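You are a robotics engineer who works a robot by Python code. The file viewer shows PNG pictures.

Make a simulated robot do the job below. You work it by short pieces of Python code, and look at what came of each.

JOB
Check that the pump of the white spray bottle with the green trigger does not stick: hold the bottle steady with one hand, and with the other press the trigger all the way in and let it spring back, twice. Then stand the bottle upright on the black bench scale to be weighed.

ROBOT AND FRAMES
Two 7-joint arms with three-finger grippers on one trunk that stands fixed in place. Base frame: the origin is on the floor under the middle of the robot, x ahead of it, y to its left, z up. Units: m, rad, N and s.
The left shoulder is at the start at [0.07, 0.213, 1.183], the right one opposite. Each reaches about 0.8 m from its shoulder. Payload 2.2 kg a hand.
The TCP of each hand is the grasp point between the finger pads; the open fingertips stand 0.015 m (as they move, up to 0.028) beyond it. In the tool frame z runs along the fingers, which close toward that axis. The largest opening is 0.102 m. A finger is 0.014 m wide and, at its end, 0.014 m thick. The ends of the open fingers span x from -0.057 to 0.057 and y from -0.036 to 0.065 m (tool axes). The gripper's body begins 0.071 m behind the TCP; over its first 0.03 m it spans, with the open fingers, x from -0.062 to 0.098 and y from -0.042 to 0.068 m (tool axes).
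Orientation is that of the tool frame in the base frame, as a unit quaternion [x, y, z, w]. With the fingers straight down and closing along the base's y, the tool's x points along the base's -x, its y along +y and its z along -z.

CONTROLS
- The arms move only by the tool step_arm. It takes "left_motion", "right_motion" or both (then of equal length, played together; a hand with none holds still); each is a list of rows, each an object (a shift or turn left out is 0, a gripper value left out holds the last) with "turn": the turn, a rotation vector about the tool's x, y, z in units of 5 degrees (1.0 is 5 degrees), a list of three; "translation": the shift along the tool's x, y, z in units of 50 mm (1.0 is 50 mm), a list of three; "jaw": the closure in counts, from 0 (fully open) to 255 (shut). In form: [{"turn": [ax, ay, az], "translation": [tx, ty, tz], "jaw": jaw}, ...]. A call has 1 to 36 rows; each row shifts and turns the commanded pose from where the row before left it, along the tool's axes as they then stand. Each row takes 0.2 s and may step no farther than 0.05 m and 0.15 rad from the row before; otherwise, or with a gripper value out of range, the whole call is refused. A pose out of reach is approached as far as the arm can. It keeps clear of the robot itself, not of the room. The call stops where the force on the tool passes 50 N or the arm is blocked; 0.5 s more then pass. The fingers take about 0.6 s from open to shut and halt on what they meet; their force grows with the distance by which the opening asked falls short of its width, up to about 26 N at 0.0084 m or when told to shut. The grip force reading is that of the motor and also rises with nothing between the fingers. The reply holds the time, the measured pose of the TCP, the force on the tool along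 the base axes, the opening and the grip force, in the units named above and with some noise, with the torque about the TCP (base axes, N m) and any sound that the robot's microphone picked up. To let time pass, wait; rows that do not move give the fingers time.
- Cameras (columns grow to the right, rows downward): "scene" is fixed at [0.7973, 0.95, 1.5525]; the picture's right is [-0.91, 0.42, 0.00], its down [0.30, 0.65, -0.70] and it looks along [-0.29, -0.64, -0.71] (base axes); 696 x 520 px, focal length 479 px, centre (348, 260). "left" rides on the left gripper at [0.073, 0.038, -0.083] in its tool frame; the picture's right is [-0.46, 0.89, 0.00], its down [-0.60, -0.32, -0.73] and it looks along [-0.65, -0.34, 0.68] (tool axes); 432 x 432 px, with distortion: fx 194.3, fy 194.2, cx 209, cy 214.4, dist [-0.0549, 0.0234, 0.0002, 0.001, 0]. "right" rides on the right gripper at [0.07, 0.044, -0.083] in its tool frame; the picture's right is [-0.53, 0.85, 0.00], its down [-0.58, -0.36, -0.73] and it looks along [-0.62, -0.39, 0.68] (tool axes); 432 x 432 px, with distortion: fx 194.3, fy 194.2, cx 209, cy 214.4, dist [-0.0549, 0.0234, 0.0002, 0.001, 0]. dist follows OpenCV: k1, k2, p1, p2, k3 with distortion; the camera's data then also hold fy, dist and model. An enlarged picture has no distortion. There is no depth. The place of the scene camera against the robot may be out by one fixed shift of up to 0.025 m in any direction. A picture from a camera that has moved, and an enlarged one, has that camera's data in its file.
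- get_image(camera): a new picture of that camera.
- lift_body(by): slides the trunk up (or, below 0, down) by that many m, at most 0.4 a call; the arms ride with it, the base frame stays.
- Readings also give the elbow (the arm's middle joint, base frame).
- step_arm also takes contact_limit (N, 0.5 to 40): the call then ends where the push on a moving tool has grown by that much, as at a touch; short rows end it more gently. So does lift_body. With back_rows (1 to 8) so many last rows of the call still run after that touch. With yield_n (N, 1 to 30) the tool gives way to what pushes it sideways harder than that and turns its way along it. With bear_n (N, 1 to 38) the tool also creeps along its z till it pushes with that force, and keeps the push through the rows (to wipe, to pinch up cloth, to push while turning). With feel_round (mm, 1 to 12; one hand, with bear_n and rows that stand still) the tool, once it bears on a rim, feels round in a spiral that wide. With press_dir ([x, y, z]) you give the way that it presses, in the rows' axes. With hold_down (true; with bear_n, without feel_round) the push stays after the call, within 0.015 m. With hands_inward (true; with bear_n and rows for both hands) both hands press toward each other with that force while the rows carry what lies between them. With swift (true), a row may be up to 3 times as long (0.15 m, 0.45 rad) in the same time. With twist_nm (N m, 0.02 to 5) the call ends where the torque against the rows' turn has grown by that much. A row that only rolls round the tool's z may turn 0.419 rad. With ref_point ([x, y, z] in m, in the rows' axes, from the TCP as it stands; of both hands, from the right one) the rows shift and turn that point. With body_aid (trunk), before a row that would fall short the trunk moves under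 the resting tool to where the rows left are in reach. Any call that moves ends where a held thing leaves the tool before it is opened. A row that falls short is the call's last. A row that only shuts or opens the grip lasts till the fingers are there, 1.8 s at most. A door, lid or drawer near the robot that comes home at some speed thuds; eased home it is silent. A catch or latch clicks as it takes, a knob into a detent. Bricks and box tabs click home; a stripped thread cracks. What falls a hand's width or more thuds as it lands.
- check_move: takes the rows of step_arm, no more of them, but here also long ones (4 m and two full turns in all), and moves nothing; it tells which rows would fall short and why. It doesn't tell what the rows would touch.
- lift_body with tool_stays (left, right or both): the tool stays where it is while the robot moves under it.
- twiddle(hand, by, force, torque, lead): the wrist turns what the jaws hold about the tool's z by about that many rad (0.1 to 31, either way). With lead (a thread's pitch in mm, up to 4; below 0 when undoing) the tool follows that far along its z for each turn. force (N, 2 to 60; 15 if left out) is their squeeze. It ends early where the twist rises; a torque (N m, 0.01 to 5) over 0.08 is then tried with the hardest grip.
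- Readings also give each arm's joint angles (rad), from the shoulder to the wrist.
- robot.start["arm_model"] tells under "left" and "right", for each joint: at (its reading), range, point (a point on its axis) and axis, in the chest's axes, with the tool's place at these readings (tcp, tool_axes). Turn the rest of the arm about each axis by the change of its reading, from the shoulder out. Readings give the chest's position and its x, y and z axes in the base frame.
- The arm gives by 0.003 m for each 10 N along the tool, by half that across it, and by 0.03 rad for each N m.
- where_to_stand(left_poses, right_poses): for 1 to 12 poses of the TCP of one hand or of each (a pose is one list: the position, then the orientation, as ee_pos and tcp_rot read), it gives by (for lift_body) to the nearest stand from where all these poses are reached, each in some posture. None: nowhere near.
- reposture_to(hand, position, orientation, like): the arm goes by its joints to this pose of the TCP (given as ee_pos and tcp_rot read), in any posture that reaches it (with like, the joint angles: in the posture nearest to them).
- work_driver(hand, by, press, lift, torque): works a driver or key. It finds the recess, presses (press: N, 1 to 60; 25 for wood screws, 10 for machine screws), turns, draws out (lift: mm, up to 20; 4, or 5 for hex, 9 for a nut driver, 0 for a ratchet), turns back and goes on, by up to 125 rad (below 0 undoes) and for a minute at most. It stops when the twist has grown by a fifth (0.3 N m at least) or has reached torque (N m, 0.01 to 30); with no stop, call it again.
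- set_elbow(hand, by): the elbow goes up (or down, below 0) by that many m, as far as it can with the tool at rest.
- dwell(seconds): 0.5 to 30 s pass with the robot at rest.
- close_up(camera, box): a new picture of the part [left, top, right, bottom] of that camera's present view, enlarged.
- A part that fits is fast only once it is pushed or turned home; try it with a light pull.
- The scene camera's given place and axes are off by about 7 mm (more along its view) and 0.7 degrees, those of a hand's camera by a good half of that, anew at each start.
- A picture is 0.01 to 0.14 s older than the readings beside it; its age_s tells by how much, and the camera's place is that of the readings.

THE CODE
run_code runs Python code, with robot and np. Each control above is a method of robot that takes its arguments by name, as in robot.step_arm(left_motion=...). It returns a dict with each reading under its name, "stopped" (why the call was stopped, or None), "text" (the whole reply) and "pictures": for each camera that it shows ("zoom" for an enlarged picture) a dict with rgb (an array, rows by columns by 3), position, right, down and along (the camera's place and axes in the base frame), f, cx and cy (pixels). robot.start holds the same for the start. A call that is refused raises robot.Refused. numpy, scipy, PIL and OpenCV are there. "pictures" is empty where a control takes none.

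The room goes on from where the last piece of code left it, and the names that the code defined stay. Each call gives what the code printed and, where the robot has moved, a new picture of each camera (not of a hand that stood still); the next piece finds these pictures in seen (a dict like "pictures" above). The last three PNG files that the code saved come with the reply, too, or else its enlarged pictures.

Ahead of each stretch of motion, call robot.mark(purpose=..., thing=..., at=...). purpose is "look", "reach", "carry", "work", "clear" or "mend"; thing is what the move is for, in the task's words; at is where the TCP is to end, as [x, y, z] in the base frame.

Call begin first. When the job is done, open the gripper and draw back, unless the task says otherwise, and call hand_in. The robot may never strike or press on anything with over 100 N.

Request:
begin()

```text
The code runs in /workdir/runs/start0.
t: 0.0
left_ee_pos: [0.3823, 0.3739, 1.1602]
left_tcp_rot: [0.0, 1.0, 0.001, -0.001]
left_contact_force: [0.2, 0.4, -0.5]
left_moment: [-0.01, -0.01, -0.01]
left_finger_gap: 0.0997
left_grip_force: 0.0
left_joint angles: [-0.124, 2.145, 0.349, 1.829, 2.171, -1.595, 0.405]
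left_elbow: [0.1157, 0.4591, 1.3515]
right_ee_pos: [0.4087, -0.0562, 1.1207]
right_tcp_rot: [0.001, 1.0, 0.0, 0.0]
right_contact_force: [0.2, 0.1, 0.0]
right_moment: [0.01, -0.01, -0.04]
right_finger_gap: 0.0997
right_grip_force: 0.1
right_joint angles: [1.827, 0.447, -1.377, 1.813, -1.265, 1.803, -1.714]
right_elbow: [0.3431, -0.3161, 1.2616]
trunk travel left (down, up): [-0.721, 0.219]
chest position: [-0.0002, 0.0004, 1.1831]
chest axes: [[1.0, 0.0, 0.0], [0.0, 1.0, 0.0], [0.0, 0.0, 1.0]]
at 0 s; pictures: scene, right, left
```

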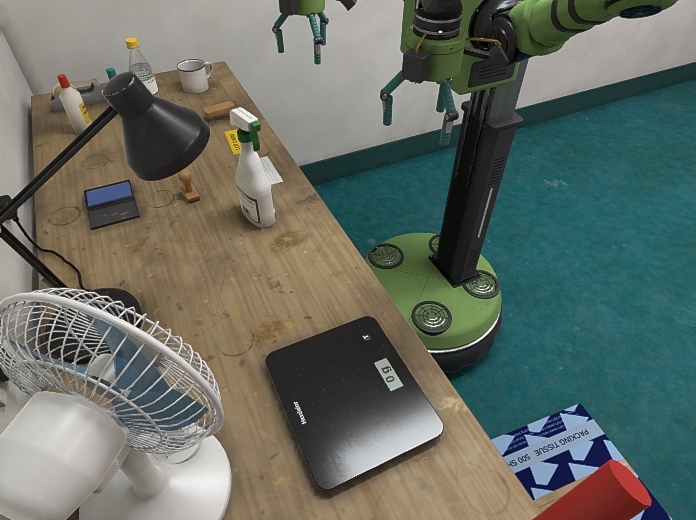

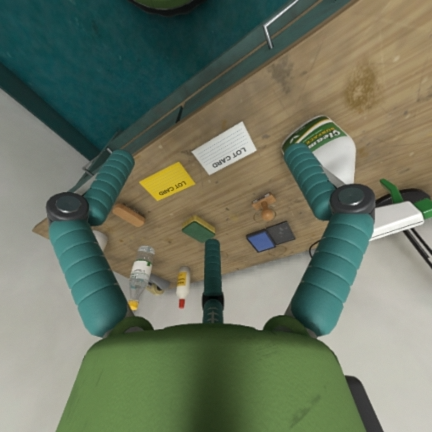

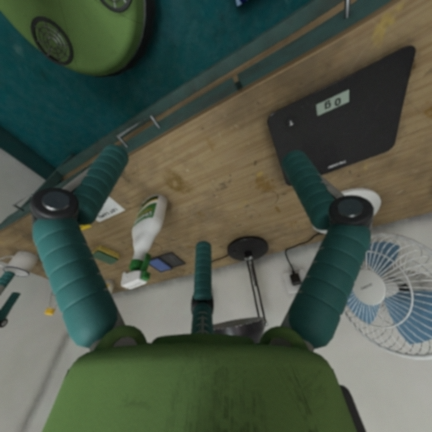

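```python
import numpy as np, cv2
from PIL import Image
S=robot.start
print(S.keys())
for k,p in S['pictures'].items():
    print(k,{a:(b if a!='rgb' else b.shape) for a,b in p.items()})
print(S['arm_model'])
z1=robot.close_up(camera='scene',box=[190,95,330,235])
print({a:(b if a!='rgb' else b.shape) for a,b in z1['pictures']['zoom'].items()})
z2=robot.close_up(camera='right',box=[270,100,432,262])
z3=robot.close_up(camera='left',box=[90,185,200,295])
```

```text
dict_keys(['stopped', 'text', 't', 'left_ee_pos', 'left_tcp_rot', 'left_contact_force', 'left_moment', 'left_finger_gap', 'left_grip_force', 'left_joint angles', 'left_elbow', 'right_ee_pos', 'right_tcp_rot', 'right_contact_force', 'right_moment', 'right_finger_gap', 'right_grip_force', 'right_joint angles', 'right_elbow', 'trunk travel left (down, up)', 'chest position', 'chest axes', 'pictures', 'arm_model'])
scene {'position': array([0.7973, 0.95  , 1.5525]), 'right': array([-0.9075,  0.42  ,  0.    ]), 'down': array([ 0.2993,  0.6467, -0.7015]), 'along': array([-0.2946, -0.6367, -0.7126]), 'f': 479.4, 'cx': 348.0, 'cy': 260.0, 'age_s': 0.043, 'rgb': (520, 696, 3)}
right {'position': array([ 0.3395, -0.0117,  1.2035]), 'right': array([0.5365, 0.8439, 0.001 ]), 'down': array([ 0.5755, -0.3668,  0.731 ]), 'along': array([ 0.6172, -0.3916, -0.6824]), 'f': 194.3, 'cx': 209.0, 'cy': 214.4, 'fy': 194.2, 'dist': array([-0.0549,  0.0234,  0.0002,  0.001 ,  0.    ]), 'model': 'radial', 'age_s': 0.02, 'rgb': (432, 432, 3)}
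left {'position': array([0.3107, 0.4114, 1.2429]), 'right': array([4.647e-01, 8.855e-01, 8.000e-04]), 'down': array([ 0.604 , -0.3176,  0.7309]), 'along': array([ 0.6475, -0.3392, -0.6824]), 'f': 194.3, 'cx': 209.0, 'cy': 214.4, 'fy': 194.2, 'dist': array([-0.0549,  0.0234,  0.0002,  0.001 ,  0.    ]), 'model': 'radial', 'age_s': 0.032, 'rgb': (432, 432, 3)}
{'left': {'at': [-0.12427, 2.14536, 0.34872, 1.82928, 2.17032, -1.59523, 0.40527], 'range': [[-1.15192, 2.96706], [-0.40143, 2.56563], [-2.56563, 2.56563], [0.03491, 2.51327], [-2.86234, 2.86234], [-2.00713, 2.00713], [-3.00197, 3.00197]], 'point': [[0.07, 0.1462, 0.0], [0.07, 0.2133, 0.0], [0.0761, 0.2892, 0.0488], [0.1182, 0.4611, 0.1675], [0.209, 0.4479, 0.1859], [0.3829, 0.3733, 0.1905], [0.3829, 0.3733, 0.1355]], 'axis': [[0.0, -1.0, 0.0], [0.9923, 0.0, -0.124], [-0.0674, -0.8394, -0.5393], [0.2411, 0.5108, -0.8252], [-0.9187, 0.3941, -0.0245], [-0.3942, -0.919, -0.0002], [-0.0002, -0.0002, 1.0]], 'slides': [False, False, False, False, False, False, False], 'tcp': [0.383, 0.3734, -0.023], 'tool_axes': [[-1.0, -0.0001, -0.0002], [-0.0001, 1.0, 0.0002], [0.0002, 0.0002, -1.0]]}, 'right': {'at': [1.82788, 0.44628, -1.37689, 1.8127, -1.26467, 1.8031, -1.71461], 'range': [[-1.15192, 2.96706], [-0.40143, 2.56563], [-2.56563, 2.56563], [0.03491, 2.51327], [-2.86234, 2.86234], [-2.00713, 2.00713], [-3.00197, 3.00197]], 'point': [[0.07, -0.1462, 0.0], [0.07, -0.2133, 0.0], [0.1489, -0.2523, 0.0208], [0.3435, -0.318, 0.0776], [0.3829, -0.2382, 0.1066], [0.4096, -0.0559, 0.1502], [0.4096, -0.0559, 0.0952]], 'axis': [[0.0, -1.0, 0.0], [0.2543, 0.0, -0.9671], [0.8724, -0.4316, 0.2294], [-0.3299, -0.1738, 0.9279], [0.1412, 0.9628, 0.2305], [-0.9894, 0.145, 0.0002], [-0.0001, 0.0003, -1.0]], 'slides': [False, False, False, False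, False, False, False], 'tcp': [0.4096, -0.0559, -0.0633], 'tool_axes': [[-1.0, 0.0017, 0.0001], [0.0017, 1.0, 0.0003], [-0.0001, 0.0003, -1.0]]}}
{'position': array([0.7973, 0.95  , 1.5525]), 'right': array([-0.9075,  0.42  ,  0.    ]), 'down': array([ 0.2993,  0.6467, -0.7015]), 'along': array([-0.2946, -0.6367, -0.7126]), 'f': 1780.5, 'cx': 674.9, 'cy': 612.9, 'age_s': 0.043, 'rgb': (520, 696, 3)}
at 0 s; pictures: 002_zoom.png, 003_zoom.png, 004_zoom.png
```

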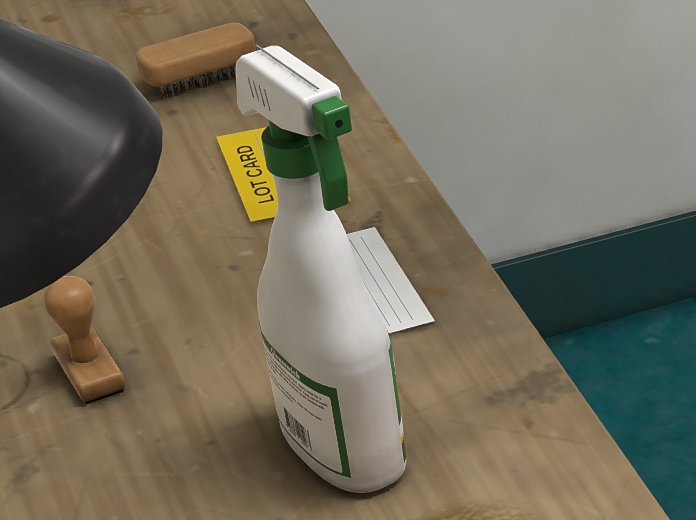

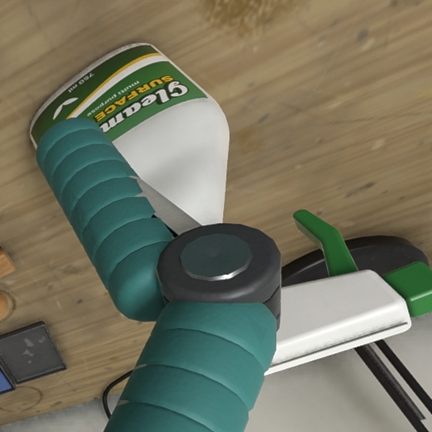

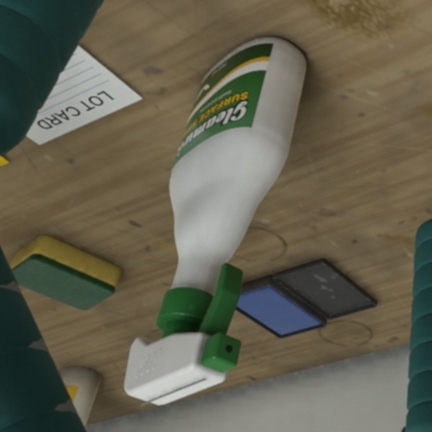

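```python
from scipy.spatial.transform import Rotation as Rot
def ray(p,u,v):
    if 'dist' in p and p.get('dist') is not None:
        K=np.array([[p['f'],0,p['cx']],[0,p.get('fy',p['f']),p['cy']],[0,0,1]])
        x,y=cv2.undistortPoints(np.array([[[u,v]]],float),K,np.array(p['dist']))[0,0]
    else:
        x=(u-p['cx'])/p['f'];y=(v-p['cy'])/p['f']
    d=p['right']*x+p['down']*y+p['along']
    return np.array(p['position']),d/np.linalg.norm(d)
def tri(*obs):
    A=np.zeros((3,3));b=np.zeros(3);rs=[]
    for p,u,v in obs:
        o,d=ray(p,u,v);M=np.eye(3)-np.outer(d,d);A+=M;b+=M@o;rs.append((o,M))
    X=np.linalg.solve(A,b)
    return X,[float(np.linalg.norm(M@(X-o))) for o,M in rs]
def onz(p,u,v,z):
    o,d=ray(p,u,v);return o+d*(z-o[2])/d[2]
def proj(p,X):
    X=np.array(X,float)-p['position'];x=X@p['right']/(X@p['along']);y=X@p['down']/(X@p['along'])
    if p.get('dist') is not None:
        k1,k2,p1,p2,k3=p['dist'];r2=x*x+y*y;s=1+k1*r2+k2*r2*r2
        x,y=x*s+2*p1*x*y+p2*(r2+2*x*x),y*s+p1*(r2+2*y*y)+2*p2*x*y
    return np.array([p['cx']+p['f']*x,p['cy']+p.get('fy',p['f'])*y])
np.set_printoptions(precision=4,suppress=True)
Z1,Z2,Z3=[z['pictures']['zoom'] for z in (z1,z2,z3)]
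def zoom(cam,box): return robot.close_up(camera=cam,box=box)['pictures']['zoom']
A1=zoom('scene',[200,100,290,168])
A2=zoom('right',[360,165,432,250])
A3=zoom('left',[105,235,175,305])
```

```text
at 0 s; pictures: 005_zoom.png, 006_zoom.png, 007_zoom.png
```

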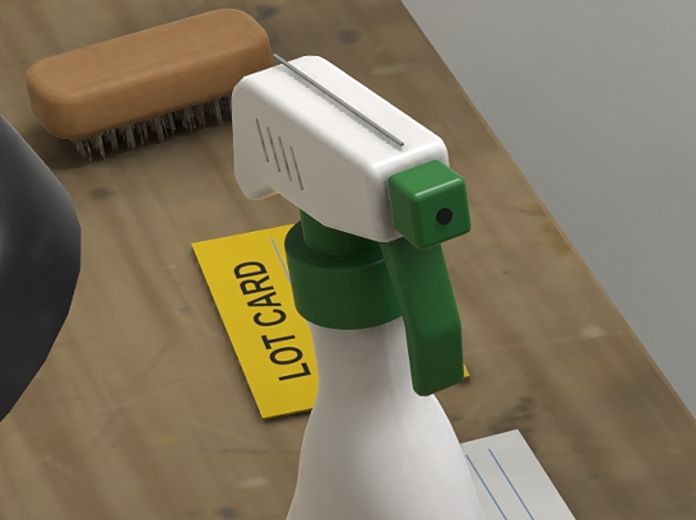

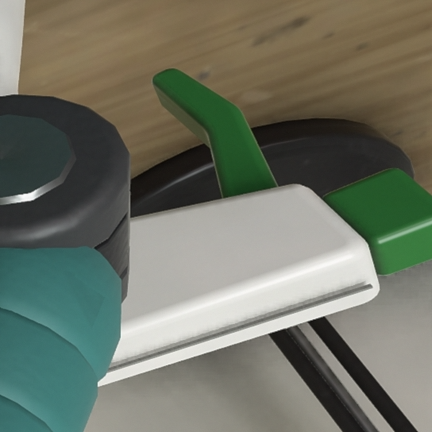

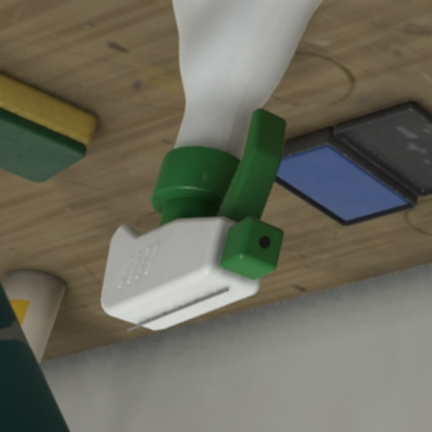

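```python
P=S['pictures'];SC,LC,RC=P['scene'],P['left'],P['right']
print('nozzle',tri((A1,444,216),(A3,264,242)))
print('ridge front',tri((A1,403,145),(A3,229,289)),tri((A1,403,145),(A3,229,289),(A2,373,287)),tri((A3,229,289),(A2,373,287)))
print('ridge back',tri((A1,274,56),(A3,128,329)))
print('trig tip',tri((A1,441,388),(A3,271,114)),tri((A1,441,388),(A3,271,114),(A2,168,72)),tri((A3,271,114),(A2,168,72)))
print('trig knee',tri((A1,440,333),(A3,264,153)),tri((A3,264,153),(A2,224,117)))
B1=zoom('scene',[240,300,470,500])
B2=zoom('left',[260,35,425,200])
B3=zoom('scene',[70,100,300,272])
```

```text
nozzle (array([0.6019, 0.1036, 1.0552]), [0.00433626704262498, 0.004336267042624992])
ridge front (array([0.6061, 0.087 , 1.0679]), [0.004395881298136387, 0.004395881298136323]) (array([0.6017, 0.0973, 1.0707]), [0.009326562262143581, 0.0036191856838986057, 0.006985934314569256]) (array([0.595 , 0.101 , 1.0701]), [0.0005727970655049177, 0.0005727970655052962])
ridge back (array([0.6224, 0.0188, 1.0639]), [0.004221216468790358, 0.004221216468790149])
trig tip (array([0.6056, 0.0872, 0.995 ]), [0.00449655258103671, 0.0044965525810365375]) (array([0.6003, 0.0978, 0.9987]), [0.01045270269765398, 0.002630722290393193, 0.008706650291358637]) (array([0.5927, 0.1019, 0.9993]), [0.001987349266195168, 0.001987349266195251])
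trig knee (array([0.6044, 0.09  , 1.0138]), [0.0041652560726002956, 0.00416525607260004]) (array([0.5929, 0.1036, 1.0176]), [0.0011712285218735002, 0.0011712285218734024])
at 0 s; pictures: 008_zoom.png, 009_zoom.png, 010_zoom.png
```

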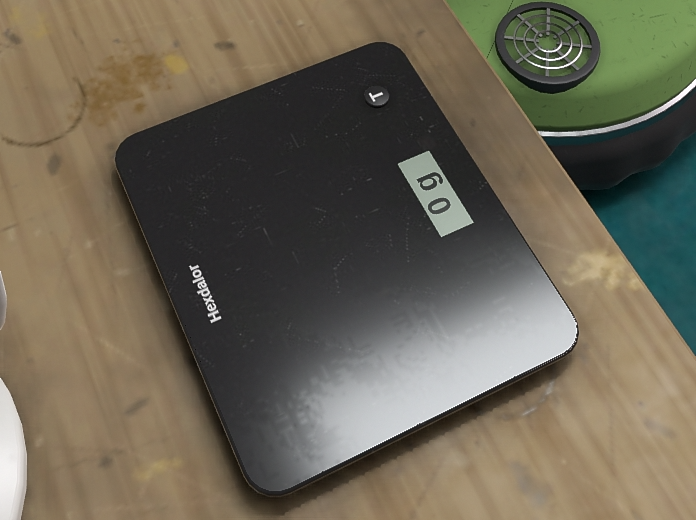

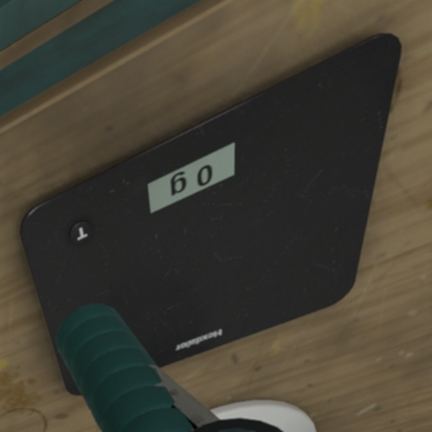

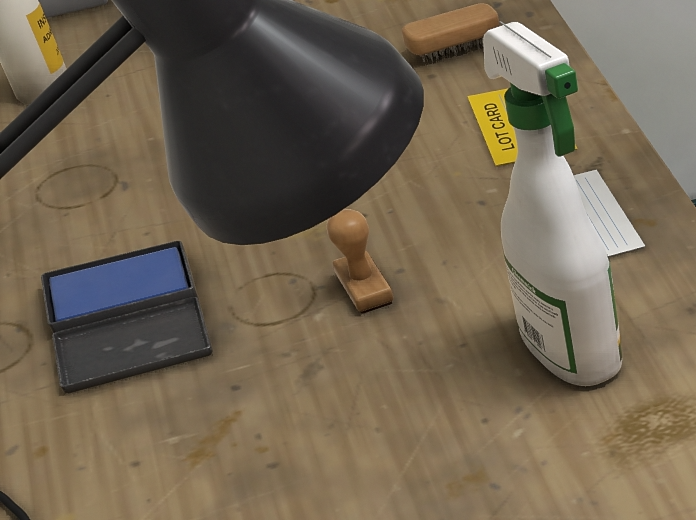

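```python
C1=zoom('right',[130,105,300,275])
C2=zoom('left',[80,180,200,300])
C3=zoom('scene',[255,0,475,164])
```

```text
at 0 s; pictures: 011_zoom.png, 012_zoom.png, 013_zoom.png
```

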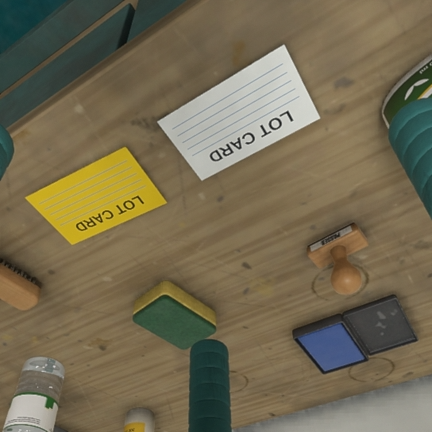

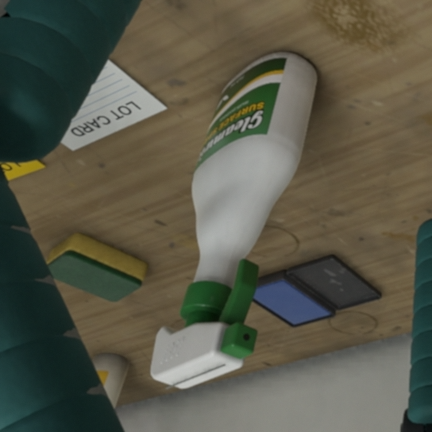

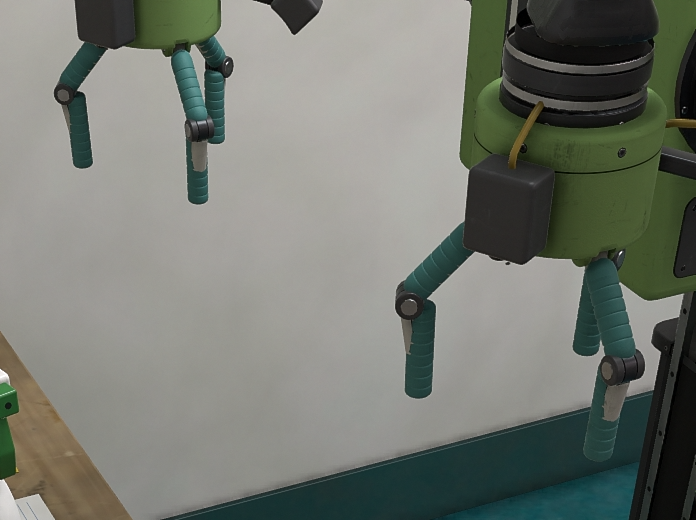

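```python
D1=zoom('right',[235,185,307,257])
D2=zoom('left',[190,215,330,355])
D3=zoom('scene',[0,50,260,330])
```

```text
at 0 s; pictures: 014_zoom.png, 015_zoom.png, 016_zoom.png
```

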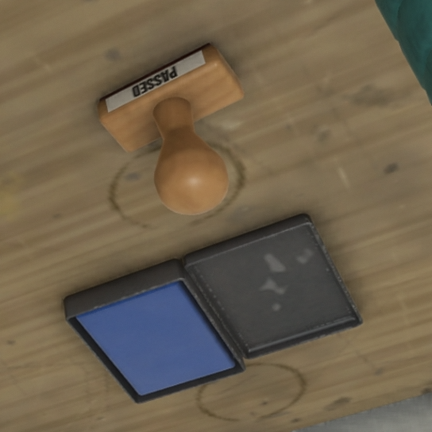

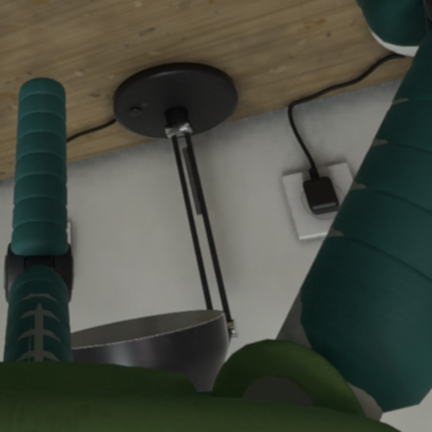

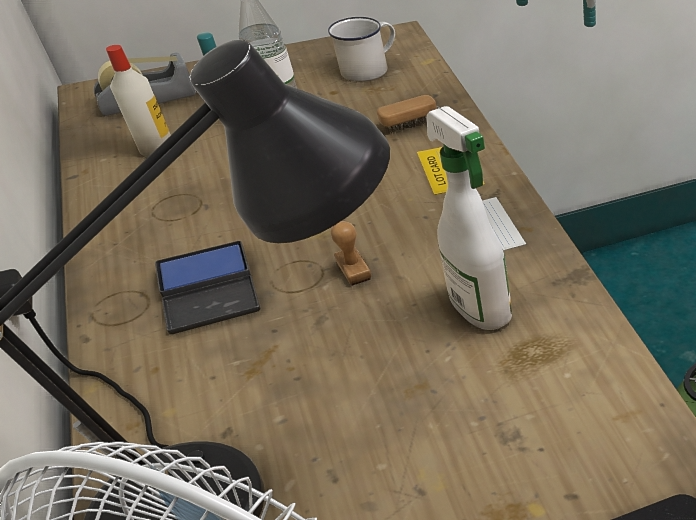

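```python
from scipy.optimize import least_squares
obs={
 'wL':[('r',C1,320,118),('l',Z3,142,98),('l',C2,167,108)],
 'wD':[('r',C1,201,180),('l',Z3,39,144),('l',C2,72,150)],
 'w3':[('r',C1,284,44),('s',Z1,434,321)],
 'w4':[('r',C1,157,122),('s',Z1,375,227)],
 'y1':[('r',C1,126,147),('s',A1,469,376)],
 'yL':[('r',C1,167,202),('s',A1,263,419),('l',C2,45,166)],
 'yD':[('r',C1,72,244),('s',A1,192,243)],
 'ring1':[('r',D1,251,392),('s',D3,121,309),('l',C2,353,323)],
 'ring2':[('r',D1,177,183),('s',B3,272,299)],
 'ink1':[('r',D1,141,396),('s',B3,49,281),('l',A3,345,221)],
 'ink2':[('r',D1,236,366),('s',B3,55,320),('l',A3,409,204)],
 'ink3':[('r',D1,76,318),('s',B3,180,248)],
 'ink4':[('r',D1,181,281),('s',B3,189,288),('l',A3,326,144)],
 'stamp':[('r',D1,191,178),('s',B3,348,229)],
 'nozzle':[('s',A1,444,216),('l',A3,264,242)],
 'ridgeF':[('s',A1,403,145),('l',A3,229,289),('r',A2,373,287)],
 'ridgeB':[('s',A1,274,56),('l',A3,128,329)],
 'd1':[('s',B1,430,151),('l',B2,148,183)],
 'd2':[('s',B1,473,224),('l',B2,234,142)],
 'd3':[('s',B1,441,237),('l',B2,234,175)],
 'd4':[('s',B1,398,162),('l',B2,151,213)],
 'T':[('s',B1,377,96),('l',B2,81,233)],
 'logo':[('s',B1,205,293),('l',B2,199,341)],
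}
bench=['wL','wD','w3','w4','y1','yL','yD','ring1','ring2']
def adj(p,c):
    q=dict(p);R=Rot.from_rotvec(c[3:]).as_matrix()
    q['position']=p['position']+c[:3]
    for k in('right','down','along'):q[k]=R@p[k]
    return q
def tips(st,h):
    R=Rot.from_quat(st[h+'_tcp_rot']).as_matrix();p=np.array(st[h+'_ee_pos'])
    return [p+R@np.array([0.057*np.cos(a),0.057*np.sin(a),0.014]) for a in np.radians([210,330,90])]
tl,tr=tips(S,'left'),tips(S,'right')
known=[(tl[0],(418,391)),(tl[1],(586,348)),(tl[2],(598,454)),(tr[0],(82,164)),(tr[1],(216,140)),(tr[2],(198,200))]
names=list(obs)
X0=np.array([tri(*[o[1:] for o in obs[n]])[0] for n in names])
def res(x):
    c={'s':x[0:6],'l':x[6:12],'r':x[12:18]};zb=x[18];X=x[19:].reshape(-1,3);r=[]
    for n,Xi in zip(names,X):
        for k,p,u,v in obs[n]:
            f0=479 if k=='s' else 194
            r+=list((proj(adj(p,c[k]),Xi)-[u,v])/p['f']*f0/0.4)
        if n in bench:r.append((Xi[2]-zb)/0.0005)
    for Xk,uv in known:r+=list((proj(adj(C3,c['s']),Xk)-uv)/C3['f']*479/1.0)
    r+=list(c['s'][:3]/0.015)+list(c['s'][3:]/0.01)
    for k in 'lr':r+=list(c[k][:3]/0.003)+list(c[k][3:]/0.006)
    return np.array(r)
sol=least_squares(res,np.r_[np.zeros(18),0.8,X0.ravel()])
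x=sol.x;print(sol.cost,len(sol.fun));print(x[:18].reshape(3,6),x[18])
cov=np.linalg.inv(sol.jac.T@sol.jac);sd=np.sqrt(np.diag(cov))
print(sd[:19])
for n,Xi,s_ in zip(names,x[19:].reshape(-1,3),sd[19:].reshape(-1,3)):print(n,Xi,s_)
cS,cL,cR=x[0:6],x[6:12],x[12:18];ZB=x[18]
```

```text
13.56954502371792 147
[[-0.0108 -0.0104 -0.0098  0.0044 -0.0028 -0.0129]
 [-0.0039  0.0015  0.0003  0.0031 -0.0038  0.001 ]
 [-0.0036  0.0021  0.002  -0.0034 -0.0019  0.0017]] 0.8026780980258521
[0.0045 0.0035 0.0039 0.0027 0.003  0.0033 0.0016 0.002  0.0016 0.0031
 0.0031 0.0033 0.0017 0.0025 0.0017 0.0042 0.0033 0.004  0.0032]
wL [ 0.5797 -0.0374  0.8027] [0.0019 0.0033 0.0032]
wD [ 0.5796 -0.1643  0.8027] [0.0019 0.0041 0.0032]
w3 [ 0.5039 -0.0371  0.8026] [0.0018 0.0032 0.0032]
w4 [ 0.504  -0.1639  0.8027] [0.0018 0.004  0.0032]
y1 [ 0.5091 -0.204   0.8027] [0.0019 0.0043 0.0032]
yL [ 0.584  -0.2094  0.8027] [0.0019 0.0044 0.0032]
yD [ 0.5751 -0.3359  0.8028] [0.0021 0.0054 0.0032]
ring1 [ 1.0171 -0.1304  0.8026] [0.0038 0.0047 0.0032]
ring2 [ 0.802  -0.1004  0.8025] [0.0027 0.0041 0.0032]
ink1 [ 0.9617 -0.1865  0.815 ] [0.0035 0.0049 0.0035]
ink2 [ 0.9608 -0.1256  0.8173] [0.0035 0.0046 0.0034]
ink3 [ 0.8594 -0.1852  0.8164] [0.003  0.0047 0.0034]
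ink4 [ 0.86   -0.1235  0.817 ] [0.0029 0.0043 0.0033]
stamp [ 0.7308 -0.0802  0.8625] [0.0023 0.0037 0.0029]
nozzle [0.5876 0.1201 1.0593] [0.0016 0.0026 0.0017]
ridgeF [0.5917 0.1034 1.0713] [0.0016 0.0024 0.0016]
ridgeB [0.6065 0.0397 1.0683] [0.0017 0.003  0.0018]
d1 [0.5244 0.5482 0.8163] [0.0021 0.0025 0.0031]
d2 [0.5253 0.6083 0.8153] [0.0022 0.0027 0.0031]
d3 [0.5493 0.608  0.817 ] [0.0023 0.0027 0.0031]
d4 [0.5486 0.5476 0.8183] [0.0022 0.0025 0.003 ]
T [0.5374 0.494  0.8191] [0.0021 0.0024 0.003 ]
logo [0.7003 0.579  0.8187] [0.0029 0.0026 0.0031]
at 0 s; pictures: none, as the robot has not moved
```

```python
E1=adj(zoom('scene',[200,145,320,235]),cS)
E2=adj(zoom('right',[275,108,370,203]),cR)
E3=adj(zoom('left',[108,188,183,263]),cL)
aB1=adj(B1,cS);aB2=adj(B2,cL)
for uv in [(108,148),(397,33),(589,342),(258,503)]:print(onz(aB1,*uv,0.818))
```

```text
[0.7208 0.4527 0.818 ]
[0.4983 0.4502 0.818 ]
[0.5032 0.7079 0.818 ]
[0.7192 0.7062 0.818 ]
at 0 s; pictures: 017_zoom.png, 018_zoom.png, 019_zoom.png
```

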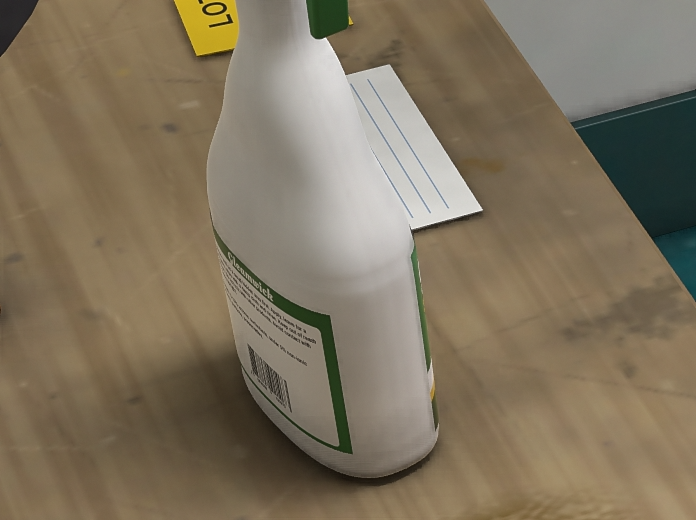

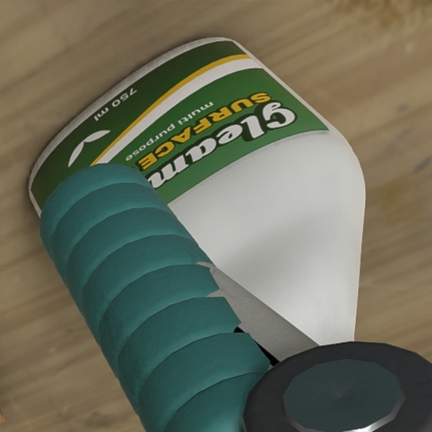

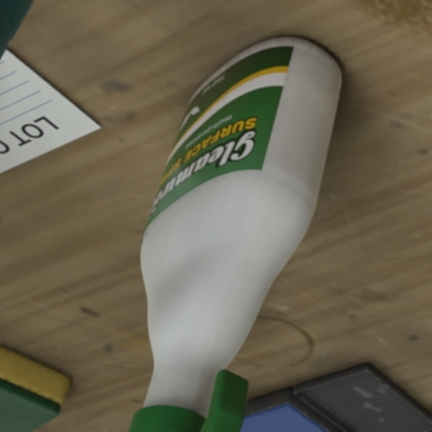

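```python
aA1,aA2,aA3=adj(A1,cS),adj(A2,cR),adj(A3,cL)
sil=[(E1,[(240,10),(238,40),(228,70),(222,105),(212,145),(207,175),(212,225),(228,305),(245,390),(270,422),(310,458),(345,475),(375,477),(410,467),(437,440),(434,390),(425,310),(415,240),(400,200),(375,152),(358,105),(345,70),(330,42)]),
(E2,[(30,185),(40,155),(75,110),(120,72),(170,48),(215,38),(238,42),(290,92),(345,140),(362,170),(366,205),(361,270),(355,335)]),
(E3,[(145,400),(154,365),(148,325),(146,290),(141,255),(148,220),(170,155),(192,95),(215,70),(250,46),(285,37),(320,47),(342,75),(334,125),(320,190),(305,235),(275,280),(252,325),(230,362)]),
(aA1,[(311,330),(316,375)]),(aA3,[(176,142),(184,112)])]
rays=[ray(p,*uv) for p,l in sil for uv in l]
def sdf(q,X):
    cx,cy,az,a,b,n,h1,h2,rn,off,mix=q
    u=np.array([np.cos(az),np.sin(az)]);w=np.array([-u[1],u[0]])
    d=X[:,:2]-[cx,cy];U=d@u;W=d@w;h=X[:,2]-ZB
    t=np.clip((h-h1)/(h2-h1),0,1);s=mix*t*t*(3-2*t)+(1-mix)*t
    bev=np.clip(0.006-h,0,1)*0.5
    A=a+(rn-a)*s-bev;B=b+(rn-b)*s-bev;N=n+(2-n)*s;U=U-off*s
    A=np.maximum(A,1e-3);B=np.maximum(B,1e-3)
    rho=(np.abs(U/A)**N+np.abs(W/B)**N)**(1/N)+1e-9;r=np.hypot(U,W)
    return np.maximum(r*(1-1/rho),-h)
def rs(q):
    out=[]
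    for o,d in rays:
        t0=((np.array([0.6,0.06])-o[:2])@d[:2])/(d[:2]@d[:2])
        T=t0+np.linspace(-0.13,0.13,1500)
        out.append(sdf(q,o+T[:,None]*d).min())
    return np.array(out)*1000
s2=least_squares(rs,[0.6,0.06,np.radians(103),0.05,0.028,2.5,0.11,0.18,0.014,0,0.7],x_scale=[.01,.01,.1,.01,.01,1,.01,.01,.01,.01,1],diff_step=None)
print(s2.x,np.degrees(s2.x[2]),np.std(s2.fun));print(s2.fun.round(1))
q=s2.x
BC=np.array([q[0],q[1],ZB]);AZ=q[2];Ub=np.array([np.cos(AZ),np.sin(AZ),0]);Wb=np.array([-Ub[1],Ub[0],0]);Zb=np.array([0,0,1.])
def loc(X):d=np.array(X)-BC;return np.array([d@Ub,d@Wb,d[2]])
def glob(u,w,h):return BC+u*Ub+w*Wb+h*Zb
for n,Xi in zip(names,x[19:].reshape(-1,3)):
    if n in('nozzle','ridgeF','ridgeB'):print(n,loc(Xi))
X,e=tri((aA1,441,388),(aA3,271,114),(aA2,168,72));print('tip',loc(X),e)
X,e=tri((aA1,440,333),(aA3,264,153),(aA2,224,117));print('knee',loc(X),e)
```

```text
[ 0.6017  0.0633  1.7964  0.053   0.0318  2.2247  0.0989  0.1834  0.0133
 -0.     -0.0166] 102.92800878232396 0.8628768293069653
[-1.4 -1.3  0.3 -0.1  0.6 -0.2  0.2  0.4  1.1 -0.   0.5  1.   0.3  0.1
  0.9 -1.1  0.  -0.  -0.8 -1.3  0.8  2.1  1.4 -0.1  0.5  1.3  2.1  0.4
 -0.4 -0.2 -1.2 -0.8  0.1  1.5 -0.  -1.8  0.5 -0.4  0.7 -0.1  0.4 -0.9
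 -0.9 -1.3 -1.5 -0.5 -0.  -0.1  0.9  0.6  0.2 -0.7 -1.7  0.2  0.2 -0.4
  0.2  0.3  0.5]
nozzle [0.0584 0.001  0.2566]
ridgeF [0.0412 0.0007 0.2686]
ridgeB [-0.0241  0.0006  0.2656]
tip [0.042  0.0014 0.1973] [0.000761767913221464, 0.0012608655158224582, 0.0019505738086180691]
knee [0.0443 0.0015 0.2158] [0.00030644202316393396, 0.0008534263025330505, 0.0006279487776413354]
at 0 s; pictures: none, as the robot has not moved
```

```python
def projN(p,X):
    X=np.asarray(X,float)-p['position'];zc=X@p['along'];x=X@p['right']/zc;y=X@p['down']/zc
    if p.get('dist') is not None:
        k1,k2,p1,p2,k3=p['dist'];r2=x*x+y*y;s=1+k1*r2+k2*r2*r2
        x,y=x*s+2*p1*x*y+p2*(r2+2*x*x),y*s+p1*(r2+2*y*y)+2*p2*x*y
    return np.stack([p['cx']+p['f']*x,p['cy']+p.get('fy',p['f'])*y],-1)
def rect(p,w=0,u0=-0.06,u1=0.07,h0=0.14,h1=0.29,s=4000):
    U,H=np.meshgrid(np.arange(u0,u1,1/s),np.arange(h1,h0,-1/s))
    X=BC+U[...,None]*Ub+w*Wb+H[...,None]*Zb
    uv=projN(p,X).astype(np.float32)
    im=cv2.remap(np.ascontiguousarray(p['rgb']),uv[...,0],uv[...,1],cv2.INTER_LINEAR)
    for u in np.arange(np.ceil(u0*100),u1*100):
        c=int((u/100-u0)*s);cv2.line(im,(c,0),(c,im.shape[0]),(255,0,0) if u==0 else (90,90,255),1);cv2.putText(im,str(int(u)),(c+2,10),0,0.35,(255,255,0))
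    for h in np.arange(np.ceil(h0*100),h1*100):
        r=int((h1-h/100)*s);cv2.line(im,(0,r),(im.shape[1],r),(90,90,255),1);cv2.putText(im,str(int(h)),(2,r-2),0,0.35,(255,255,0))
    return im
Image.fromarray(np.hstack([rect(aA2,0.006),rect(aA1,-0.006)])).save('r1.png')
# collar
for nm,a,b in [('collar bottom',(aA1,354,303),(aA3,203,168)),('collar top',(aA1,342,240),(aA3,192,203))]:
    X,e=tri(a,b);print(nm,loc(X),e)
aD2,aD3=adj(D2,cL),adj(D3,cS)
print('lamp rim centre',tri((aD2,140,330),(aD3,318,185)))
print('lamp elbow',tri((aD2,222,330),(aD3,0,315)))
print('lamp base',onz(aD2,176,103,ZB+0.015),onz(adj(SC,cS),95,315,ZB+0.015))
print('fan base',onz(adj(SC,cS),150,490,ZB+0.02),'hub',tri((adj(SC,cS),100,368),(adj(LC,cL),368,287)))
```

```text
collar bottom [-0.0009 -0.0001  0.2047] [0.0012015410077896855, 0.0012015410077894791]
collar top [-0.0021  0.0004  0.2214] [0.00033155336888675844, 0.0003315533688867793]
lamp rim centre (array([0.7573, 0.2449, 1.1314]), [0.00014408849441619663, 0.00014408849441643662])
lamp elbow (array([1.0163, 0.2413, 1.08  ]), [0.0022833601408536533, 0.0022833601408535384])
lamp base [0.969  0.2455 0.8177] [0.9785 0.226  0.8177]
fan base [0.9375 0.5982 0.8227] hub (array([0.9166, 0.548 , 1.0557]), [0.0025533086073003942, 0.0025533086073004146])
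at 0 s; pictures: r1.png
```

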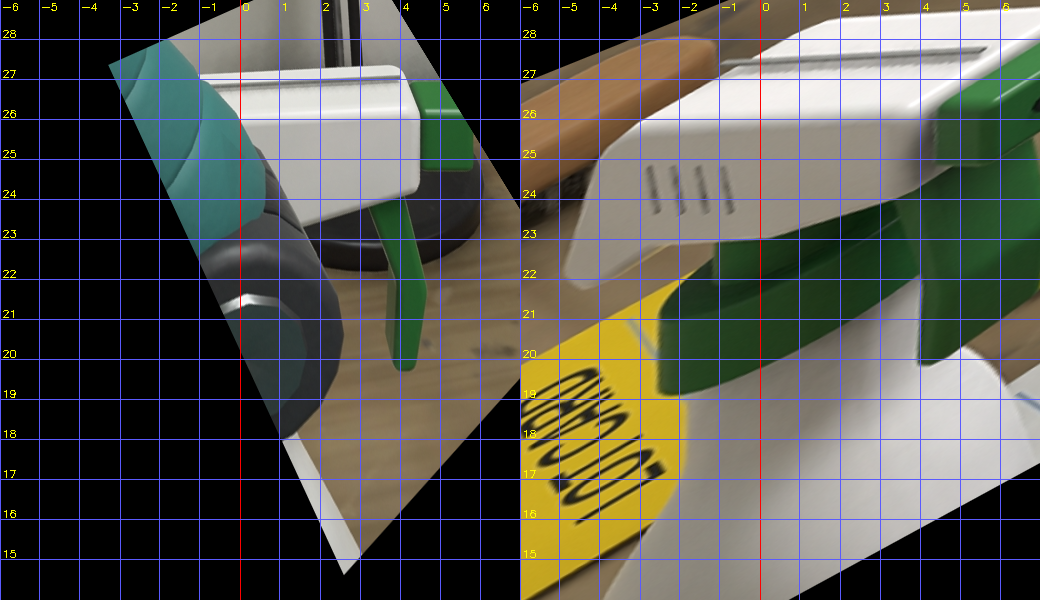

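```python
from scipy.spatial.transform import Slerp
from scipy.interpolate import CubicSpline
ST=dict(S)
def upd(r):
    ST.update({k:v for k,v in r.items() if k!='pictures'});return r
def pose(h): return np.array(ST[h+'_ee_pos'],float),Rot.from_quat(ST[h+'_tcp_rot'])
def ori(az,pitch,roll=0):
    az,pitch,roll=np.radians([az,pitch,roll])
    z=np.array([np.cos(az)*np.cos(pitch),np.sin(az)*np.cos(pitch),-np.sin(pitch)]);y=np.array([-np.sin(az),np.cos(az),0]);xx=np.cross(y,z)
    return Rot.from_matrix(np.c_[xx,y,z])*Rot.from_rotvec([0,0,roll])
def to_rows(p0,R0,poses,jaws=None):
    rows=[]
    for i,(p,R) in enumerate(poses):
        r={'translation':[float(v) for v in R0.inv().apply(p-p0)/0.05],'turn':[float(v) for v in (R0.inv()*R).as_rotvec()/np.radians(5)]}
        if jaws is not None:r['jaw']=int(round(jaws[i]))
        rows.append(r);p0,R0=p,R
    return rows
def ease(n,k=0.25):
    t=(np.arange(n)+0.5)/n;v=np.minimum(1,np.minimum(t,1-t)/k);v=np.sin(v*np.pi/2);return np.cumsum(v)/v.sum()
def bez(pts,s):
    pts=[np.array(p,float) for p in pts]
    while len(pts)>1:pts=[a*(1-s)+b*s for a,b in zip(pts,pts[1:])]
    return pts[0]
def path(p0,R0,ctrl,R1,n):
    sl=Slerp([0,1],Rot.concatenate([R0,R1]))
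    return [(bez([p0]+list(ctrl),s),sl(min(s,1))) for s in ease(n)]
def show(r,hs=('left','right')):
    print('t',r.get('t'),'stopped',r['stopped'])
    for h in hs:print(h,*[f"{k}={r.get(h+'_'+k)}" for k in('ee_pos','tcp_rot','contact_force','moment','finger_gap','grip_force','elbow')])
azd=np.degrees(AZ)
RLg=ori(azd-180,25,0)
pLg=glob(0.0,0.0135,0.080)
pLpre=pLg-0.11*RLg.apply([0,0,1])
RRp=ori(azd-90,20,-60)
pRp=glob(0.07,0.012,0.21)
pRpre=pRp-0.07*RRp.apply([0,0,1])
print(pLg,pLpre,pRp,pRpre)
pl,Rl=pose('left');pr,Rr=pose('right')
n=17
PL=path(pl,Rl,[pLpre-0.09*RLg.apply([0,0,1])+[-0.02,0,0.0],pLpre],RLg,n)
PR=path(pr,Rr,[pRpre-0.05*RRp.apply([0,0,1]),pRpre],RRp,n)
RLs=ori(8,25,0);pLs=np.array([0.615,0.566,0.898])
rowsL=to_rows(pl,Rl,PL+[(pLg,RLg),(pLg,RLg),(pLg,RLg)]);rowsR=to_rows(pr,Rr,PR+[(pRpre,RRp),(pRp,RRp),(pRp-0.03*Ub,RRp)])
print(robot.check_move(left_motion=rowsL,right_motion=rowsR)['text'])
print(robot.check_move(left_motion=to_rows(pl,Rl,PL+[(pLg,RLg),(pLg+[0,0,0.05],RLg),(pLs+[0,0,0.03],RLs),(pLs,RLs),(pLs-0.13*RLs.apply([0,0,1]),RLs)]))['text'])
print(max(np.linalg.norm(r['turn']) for r in rowsL[:n])*np.radians(5),max(np.linalg.norm(r['turn']) for r in rowsR[:n])*np.radians(5))
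```

```text
[0.5885 0.0603 0.8827] [0.5662 0.1575 0.9292] [0.5743 0.1289 1.0127] [0.5102 0.1142 1.0366]
left hand would fall short: row 12, 13, 14, 15, 16, 17, 18, 19, 20 (row 12: joint 1, 5 at its end (1 is at the shoulder); short by 0.004 m and 0.017 rad; another posture of the arm reaches the last pose; with body_aid the robot looks for a place from which the rows are in reach)
left hand would fall short: row 12, 13, 14, 15, 16, 17, 18, 19, 20, 21, 22 (row 12: joint 1, 5 at its end (1 is at the shoulder); short by 0.004 m and 0.017 rad; another posture of the arm reaches the last pose; with body_aid the robot looks for a place from which the rows are in reach)
0.12214618328297033 0.12227194073831411
at 0 s; pictures: scene
```

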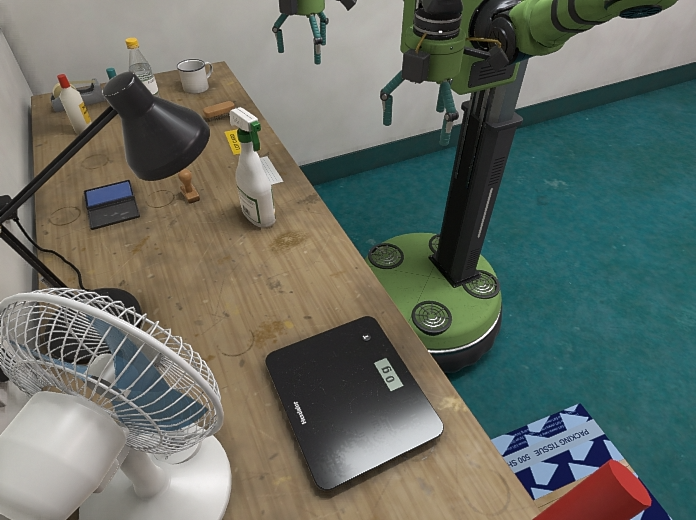

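```python
AM=S['arm_model']
def fk(h,qj,chest=None):
    m=AM[h];chest=np.array(ST['chest position'] if chest is None else chest,float)
    R=np.eye(3);t=np.zeros(3);pts=[];axs=[]
    for i in range(7):
        p=np.array(m['point'][i]);a=np.array(m['axis'][i]);a=a/np.linalg.norm(a)
        pts.append(R@p+t+chest);axs.append(R@a)
        Ri=Rot.from_rotvec(a*(qj[i]-m['at'][i])).as_matrix()
        t=t+R@(p-Ri@p);R=R@Ri
    return R@np.array(m['tcp'])+t+chest,Rot.from_matrix(R@np.array(m['tool_axes']).T),np.array(pts),np.array(axs)
def ik(h,p,R,q0,chest=None,w=0.002,mar=0.05):
    rg=np.array(AM[h]['range']);lo,hi=rg[:,0]+mar,rg[:,1]-mar
    def f(qj):
        a,b,_,_=fk(h,qj,chest);return np.r_[a-p,0.3*(R.inv()*b).as_rotvec(),w*(qj-q0)]
    s=least_squares(f,np.clip(q0,lo+1e-4,hi-1e-4),bounds=(lo,hi),max_nfev=60)
    return s.x,np.linalg.norm(s.fun[:6])
qL0=np.array(S['left_joint angles']);qR0=np.array(S['right_joint angles'])
rng=np.random.default_rng(0);rg=np.array(AM['left']['range'])
sols=[]
for i in range(40):
    q0=rng.uniform(rg[:,0],rg[:,1]);qj,e=ik('left',pLg,RLg,q0,w=0.0005)
    if e<1e-3:sols.append((np.abs(qj-qL0).max(),qj))
for d,qj in sorted(sols,key=lambda a:a[0]):print(round(d,2),qj.round(2),fk('left',qj)[2][3].round(3))
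```

```text
1.77 [ 0.88  0.54 -1.01  1.13  2.09 -0.91 -1.37] [0.288 0.348 1.021]
1.77 [ 0.69  0.37 -0.53  1.13  1.66 -1.15 -1.28] [0.272 0.309 0.979]
1.83 [ 0.67  0.32 -0.43  1.13  1.56 -1.21 -1.28] [0.27  0.297 0.971]
1.93 [ 0.63  0.21 -0.22  1.13  1.38 -1.34 -1.29] [0.266 0.271 0.96 ]
2.02 [ 0.61  0.13 -0.08  1.13  1.25 -1.42 -1.32] [0.266 0.25  0.955]
2.04 [ 0.61  0.11 -0.05  1.13  1.22 -1.44 -1.32] [0.266 0.245 0.954]
2.49 [ 1.44  0.54 -2.15  1.13  0.24  0.69  1.1 ] [0.337 0.347 1.132]
2.5 [ 1.44  0.53 -2.15  1.13  0.25  0.69  1.1 ] [0.337 0.347 1.132]
2.61 [ 1.17  0.61 -1.61  1.13 -0.44  0.72  1.49] [0.313 0.362 1.08 ]
2.84 [ 1.06  0.6  -1.39  1.13 -0.67  0.77  1.61] [0.304 0.361 1.059]
2.86 [ 1.59  0.41 -2.52  1.13  0.73  0.79  0.85] [0.353 0.319 1.164]
3.1 [ 1.59 -0.26  2.52  1.13  2.02  1.5   0.69] [0.366 0.151 1.164]
3.1 [ 1.59 -0.26  2.52  1.13  2.02  1.5   0.69] [0.366 0.151 1.164]
3.1 [ 1.59 -0.26  2.52  1.13  2.02  1.5   0.69] [0.366 0.151 1.164]
3.25 [ 0.86  0.53 -0.98  1.13 -1.08  0.92  1.78] [0.287 0.347 1.019]
3.29 [ 1.59 -0.26  2.52  1.13 -1.12 -1.5  -2.45] [0.366 0.151 1.164]
3.58 [ 0.72  0.41 -0.62  1.13 -1.41  1.1   1.85] [0.274 0.318 0.985]
3.87 [ 0.64  0.25 -0.29  1.13 -1.7   1.3   1.86] [0.267 0.279 0.963]
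3.95 [ 0.63  0.2  -0.21  1.13 -1.78  1.35  1.85] [0.266 0.268 0.959]
4.58 [ 1.59  0.41 -2.52  1.13 -2.41 -0.79 -2.3 ] [0.353 0.319 1.164]
4.62 [ 1.58  0.42 -2.49  1.13 -2.45 -0.77 -2.28] [0.352 0.322 1.162]
4.7 [ 0.71 -0.24  0.57  1.13 -2.53  1.75  1.59] [0.281 0.158 0.973]
4.97 [ 1.47  0.52 -2.22  1.13 -2.8  -0.7  -2.09] [0.34  0.343 1.138]
4.98 [ 1.47  0.52 -2.21  1.13 -2.81 -0.7  -2.09] [0.34  0.344 1.138]
4.98 [ 1.47  0.52 -2.21  1.13 -2.81 -0.7  -2.09] [0.34  0.344 1.138]
4.98 [ 1.47  0.52 -2.21  1.13 -2.81 -0.7  -2.09] [0.34  0.344 1.138]
at 0 s; pictures: none, as the robot has not moved
```

```python
qg,e=ik('left',pLg,RLg,np.array([0.88,0.54,-1.01,1.13,2.09,-0.91,-1.37]))
pLpre=pLg-0.13*RLg.apply([0,0,1])
qpre,e=ik('left',pLpre,RLg,qg);print(pLpre,qpre,e,fk('left',qpre)[2][3])
for s in np.linspace(0,1,11):
    p,R,pts,_=fk('left',qL0+(qpre-qL0)*s);print(round(s,1),p.round(3),R.apply([0,0,1]).round(2),'wrist',pts[5].round(3),'elbow',pts[3].round(3),'loc',loc(p).round(3))
qj=qg
for p,R in path(pLg,RLg,[pLg+[0,0,0.08],pLs+[-0.03,0,0.06],pLs],RLs,10)+[(pLs-0.13*RLs.apply([0,0,1]),RLs)]:
    qj,e=ik('left',p,R,qj);print(p.round(3),qj.round(2),round(e,4),fk('left',qj)[2][3].round(3))
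qj=qR0
for p,R in PR[::2]+[(pRp,RRp),(pRp-0.035*Ub,RRp)]:
    qj,e=ik('right',p,R,qj);print(p.round(3),qj.round(2),round(e,4),fk('right',qj)[2][3].round(3))
```

```text
[0.5621 0.1752 0.9376] [ 0.8574  0.839  -0.9122  1.2894  2.2097 -1.0714 -1.3741] 7.779721381584694e-06 [0.2465 0.4229 1.0535]
0.0 [0.383 0.374 1.16 ] [ 0. -0. -1.] wrist [0.383 0.374 1.374] elbow [0.118 0.462 1.351] loc [0.351 0.144 0.358]
0.1 [0.389 0.398 1.143] [ 0.07 -0.15 -0.99] wrist [0.374 0.431 1.354] elbow [0.101 0.483 1.318] loc [0.374 0.132 0.341]
0.2 [0.398 0.416 1.12 ] [ 0.14 -0.3  -0.94] wrist [0.367 0.479 1.322] elbow [0.091 0.5   1.28 ] loc [0.389 0.12  0.318]
0.3 [0.41  0.424 1.092] [ 0.21 -0.42 -0.88] wrist [0.366 0.514 1.281] elbow [0.089 0.51  1.241] loc [0.394 0.106 0.29 ]
0.4 [0.426 0.421 1.062] [ 0.26 -0.53 -0.81] wrist [0.372 0.534 1.234] elbow [0.094 0.515 1.201] loc [0.387 0.091 0.259]
0.5 [0.447 0.406 1.03 ] [ 0.29 -0.62 -0.72] wrist [0.385 0.539 1.185] elbow [0.107 0.514 1.163] loc [0.369 0.074 0.228]
0.6 [0.471 0.379 1.001] [ 0.31 -0.7  -0.64] wrist [0.405 0.529 1.138] elbow [0.127 0.506 1.129] loc [0.337 0.057 0.198]
0.7 [0.496 0.341 0.976] [ 0.3  -0.77 -0.57] wrist [0.431 0.505 1.097] elbow [0.152 0.493 1.1  ] loc [0.294 0.04  0.173]
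0.8 [0.522 0.293 0.957] [ 0.28 -0.82 -0.5 ] wrist [0.461 0.468 1.064] elbow [0.181 0.475 1.077] loc [0.242 0.027 0.154]
0.9 [0.544 0.237 0.944] [ 0.25 -0.86 -0.45] wrist [0.491 0.42  1.041] elbow [0.214 0.451 1.061] loc [0.182 0.017 0.141]
1.0 [0.562 0.175 0.938] [ 0.2  -0.88 -0.42] wrist [0.519 0.364 1.028] elbow [0.246 0.423 1.053] loc [0.118 0.013 0.135]
[0.588 0.062 0.891] [ 0.87  0.59 -1.02  1.22  2.06 -0.83 -1.28] 0.0 [0.282 0.36  1.024]
[0.588 0.086 0.911] [ 0.86  0.72 -1.05  1.42  1.98 -0.65 -1.07] 0.0 [0.263 0.393 1.035]
[0.588 0.143 0.928] [ 0.85  0.9  -1.07  1.58  1.91 -0.5  -0.87] 0.0 [0.234 0.434 1.056]
[0.589 0.223 0.939] [ 0.8   1.08 -1.05  1.65  1.93 -0.4  -0.79] 0.0 [0.199 0.467 1.079]
[0.59  0.313 0.943] [ 0.71  1.21 -0.96  1.61  2.05 -0.34 -0.85] 0.0 [0.166 0.487 1.096]
[0.593 0.403 0.941] [ 0.59  1.27 -0.84  1.49  2.2  -0.32 -0.96] 0.0 [0.147 0.496 1.103]
[0.598 0.483 0.933] [ 0.54  1.27 -0.77  1.34  2.27 -0.3  -1.  ] 0.0 [0.143 0.496 1.1  ]
[0.605 0.541 0.919] [ 0.59  1.24 -0.83  1.2   2.24 -0.22 -0.92] 0.0 [0.152 0.492 1.095]
[0.612 0.564 0.905] [ 0.82  1.23 -1.2   1.15  2.24 -0.05 -0.76] 0.0001 [0.169 0.489 1.106]
[0.615 0.566 0.898] [ 1.    1.23 -1.47  1.15  2.38  0.06 -0.78] 0.0001 [0.18  0.488 1.116]
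[0.498 0.55  0.953] [ 0.87  1.68 -1.42  1.76  2.65  0.24 -1.  ] 0.0001 [0.069 0.517 1.19 ]
[ 0.41  -0.052  1.119] [ 1.83  0.43 -1.38  1.82 -1.28  1.8  -1.72] 0.0 [ 0.344 -0.314  1.262]
[ 0.421 -0.023  1.107] [ 1.84  0.33 -1.43  1.81 -1.4   1.77 -1.76] 0.0 [ 0.352 -0.285  1.265]
[0.436 0.014 1.09 ] [ 1.85  0.2  -1.5   1.81 -1.58  1.72 -1.82] 0.0 [ 0.358 -0.246  1.269]
[0.451 0.046 1.076] [ 1.87  0.1  -1.59  1.82 -1.76  1.67 -1.89] 0.0 [ 0.36  -0.214  1.271]
[0.466 0.072 1.063] [ 1.88  0.02 -1.69  1.83 -1.95  1.62 -1.94] 0.0 [ 0.359 -0.189  1.272]
[0.48  0.092 1.053] [ 1.89 -0.04 -1.8   1.85 -2.14  1.56 -1.98] 0.0 [ 0.357 -0.172  1.271]
[0.494 0.106 1.044] [ 1.9  -0.08 -1.92  1.88 -2.35  1.5  -2.  ] 0.0 [ 0.356 -0.162  1.269]
[0.505 0.113 1.038] [ 1.9  -0.1  -2.04  1.91 -2.56  1.45 -2.01] 0.0 [ 0.356 -0.158  1.268]
[0.51  0.114 1.037] [ 1.9  -0.1  -2.09  1.92 -2.64  1.43 -2.01] 0.0 [ 0.356 -0.158  1.267]
[0.574 0.129 1.013] [ 1.82 -0.13 -2.15  1.63 -2.69  1.23 -2.07] 0.0 [ 0.36  -0.149  1.24 ]
[0.582 0.095 1.013] [ 1.84 -0.04 -2.18  1.72 -2.74  1.21 -2.05] 0.0 [ 0.364 -0.178  1.246]
at 0 s; pictures: none, as the robot has not moved
```

```python
robot.mark(purpose='reach',thing='white spray bottle',at=[float(v) for v in pLg])
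r=upd(robot.reposture_to(hand='left',position=[float(v) for v in pLpre],orientation=[float(v) for v in RLg.as_quat()],like=[float(v) for v in qpre]))
print(r['text'])
```

```text
t: 3.2
left_ee_pos: [0.5624, 0.1758, 0.9379]
left_tcp_rot: [0.526, 0.66, -0.334, 0.42]
left_contact_force: [-0.7, 0.5, 0.6]
left_moment: [-0.04, 0.0, 0.01]
left_finger_gap: 0.0997
left_grip_force: 0.1
left_joint angles: [0.824, 0.822, -0.848, 1.29, 2.159, -1.096, -1.353]
left_elbow: [0.2467, 0.4204, 1.0491]
right_ee_pos: [0.4085, -0.0561, 1.1208]
right_tcp_rot: [0.001, 1.0, 0.0, 0.0]
right_contact_force: [0.3, 0.0, 0.1]
right_moment: [-0.04, 0.01, 0.01]
right_finger_gap: 0.0997
right_grip_force: 0.0
right_joint angles: [1.827, 0.447, -1.377, 1.813, -1.265, 1.801, -1.714]
right_elbow: [0.3447, -0.3186, 1.2598]
trunk travel left (down, up): [-0.721, 0.219]
chest position: [-0.0007, -0.0001, 1.1842]
chest axes: [[1.0, -0.0001, 0.0002], [0.0001, 1.0, -0.0001], [-0.0002, 0.0001, 1.0]]
at 3 s; pictures: scene, left
```

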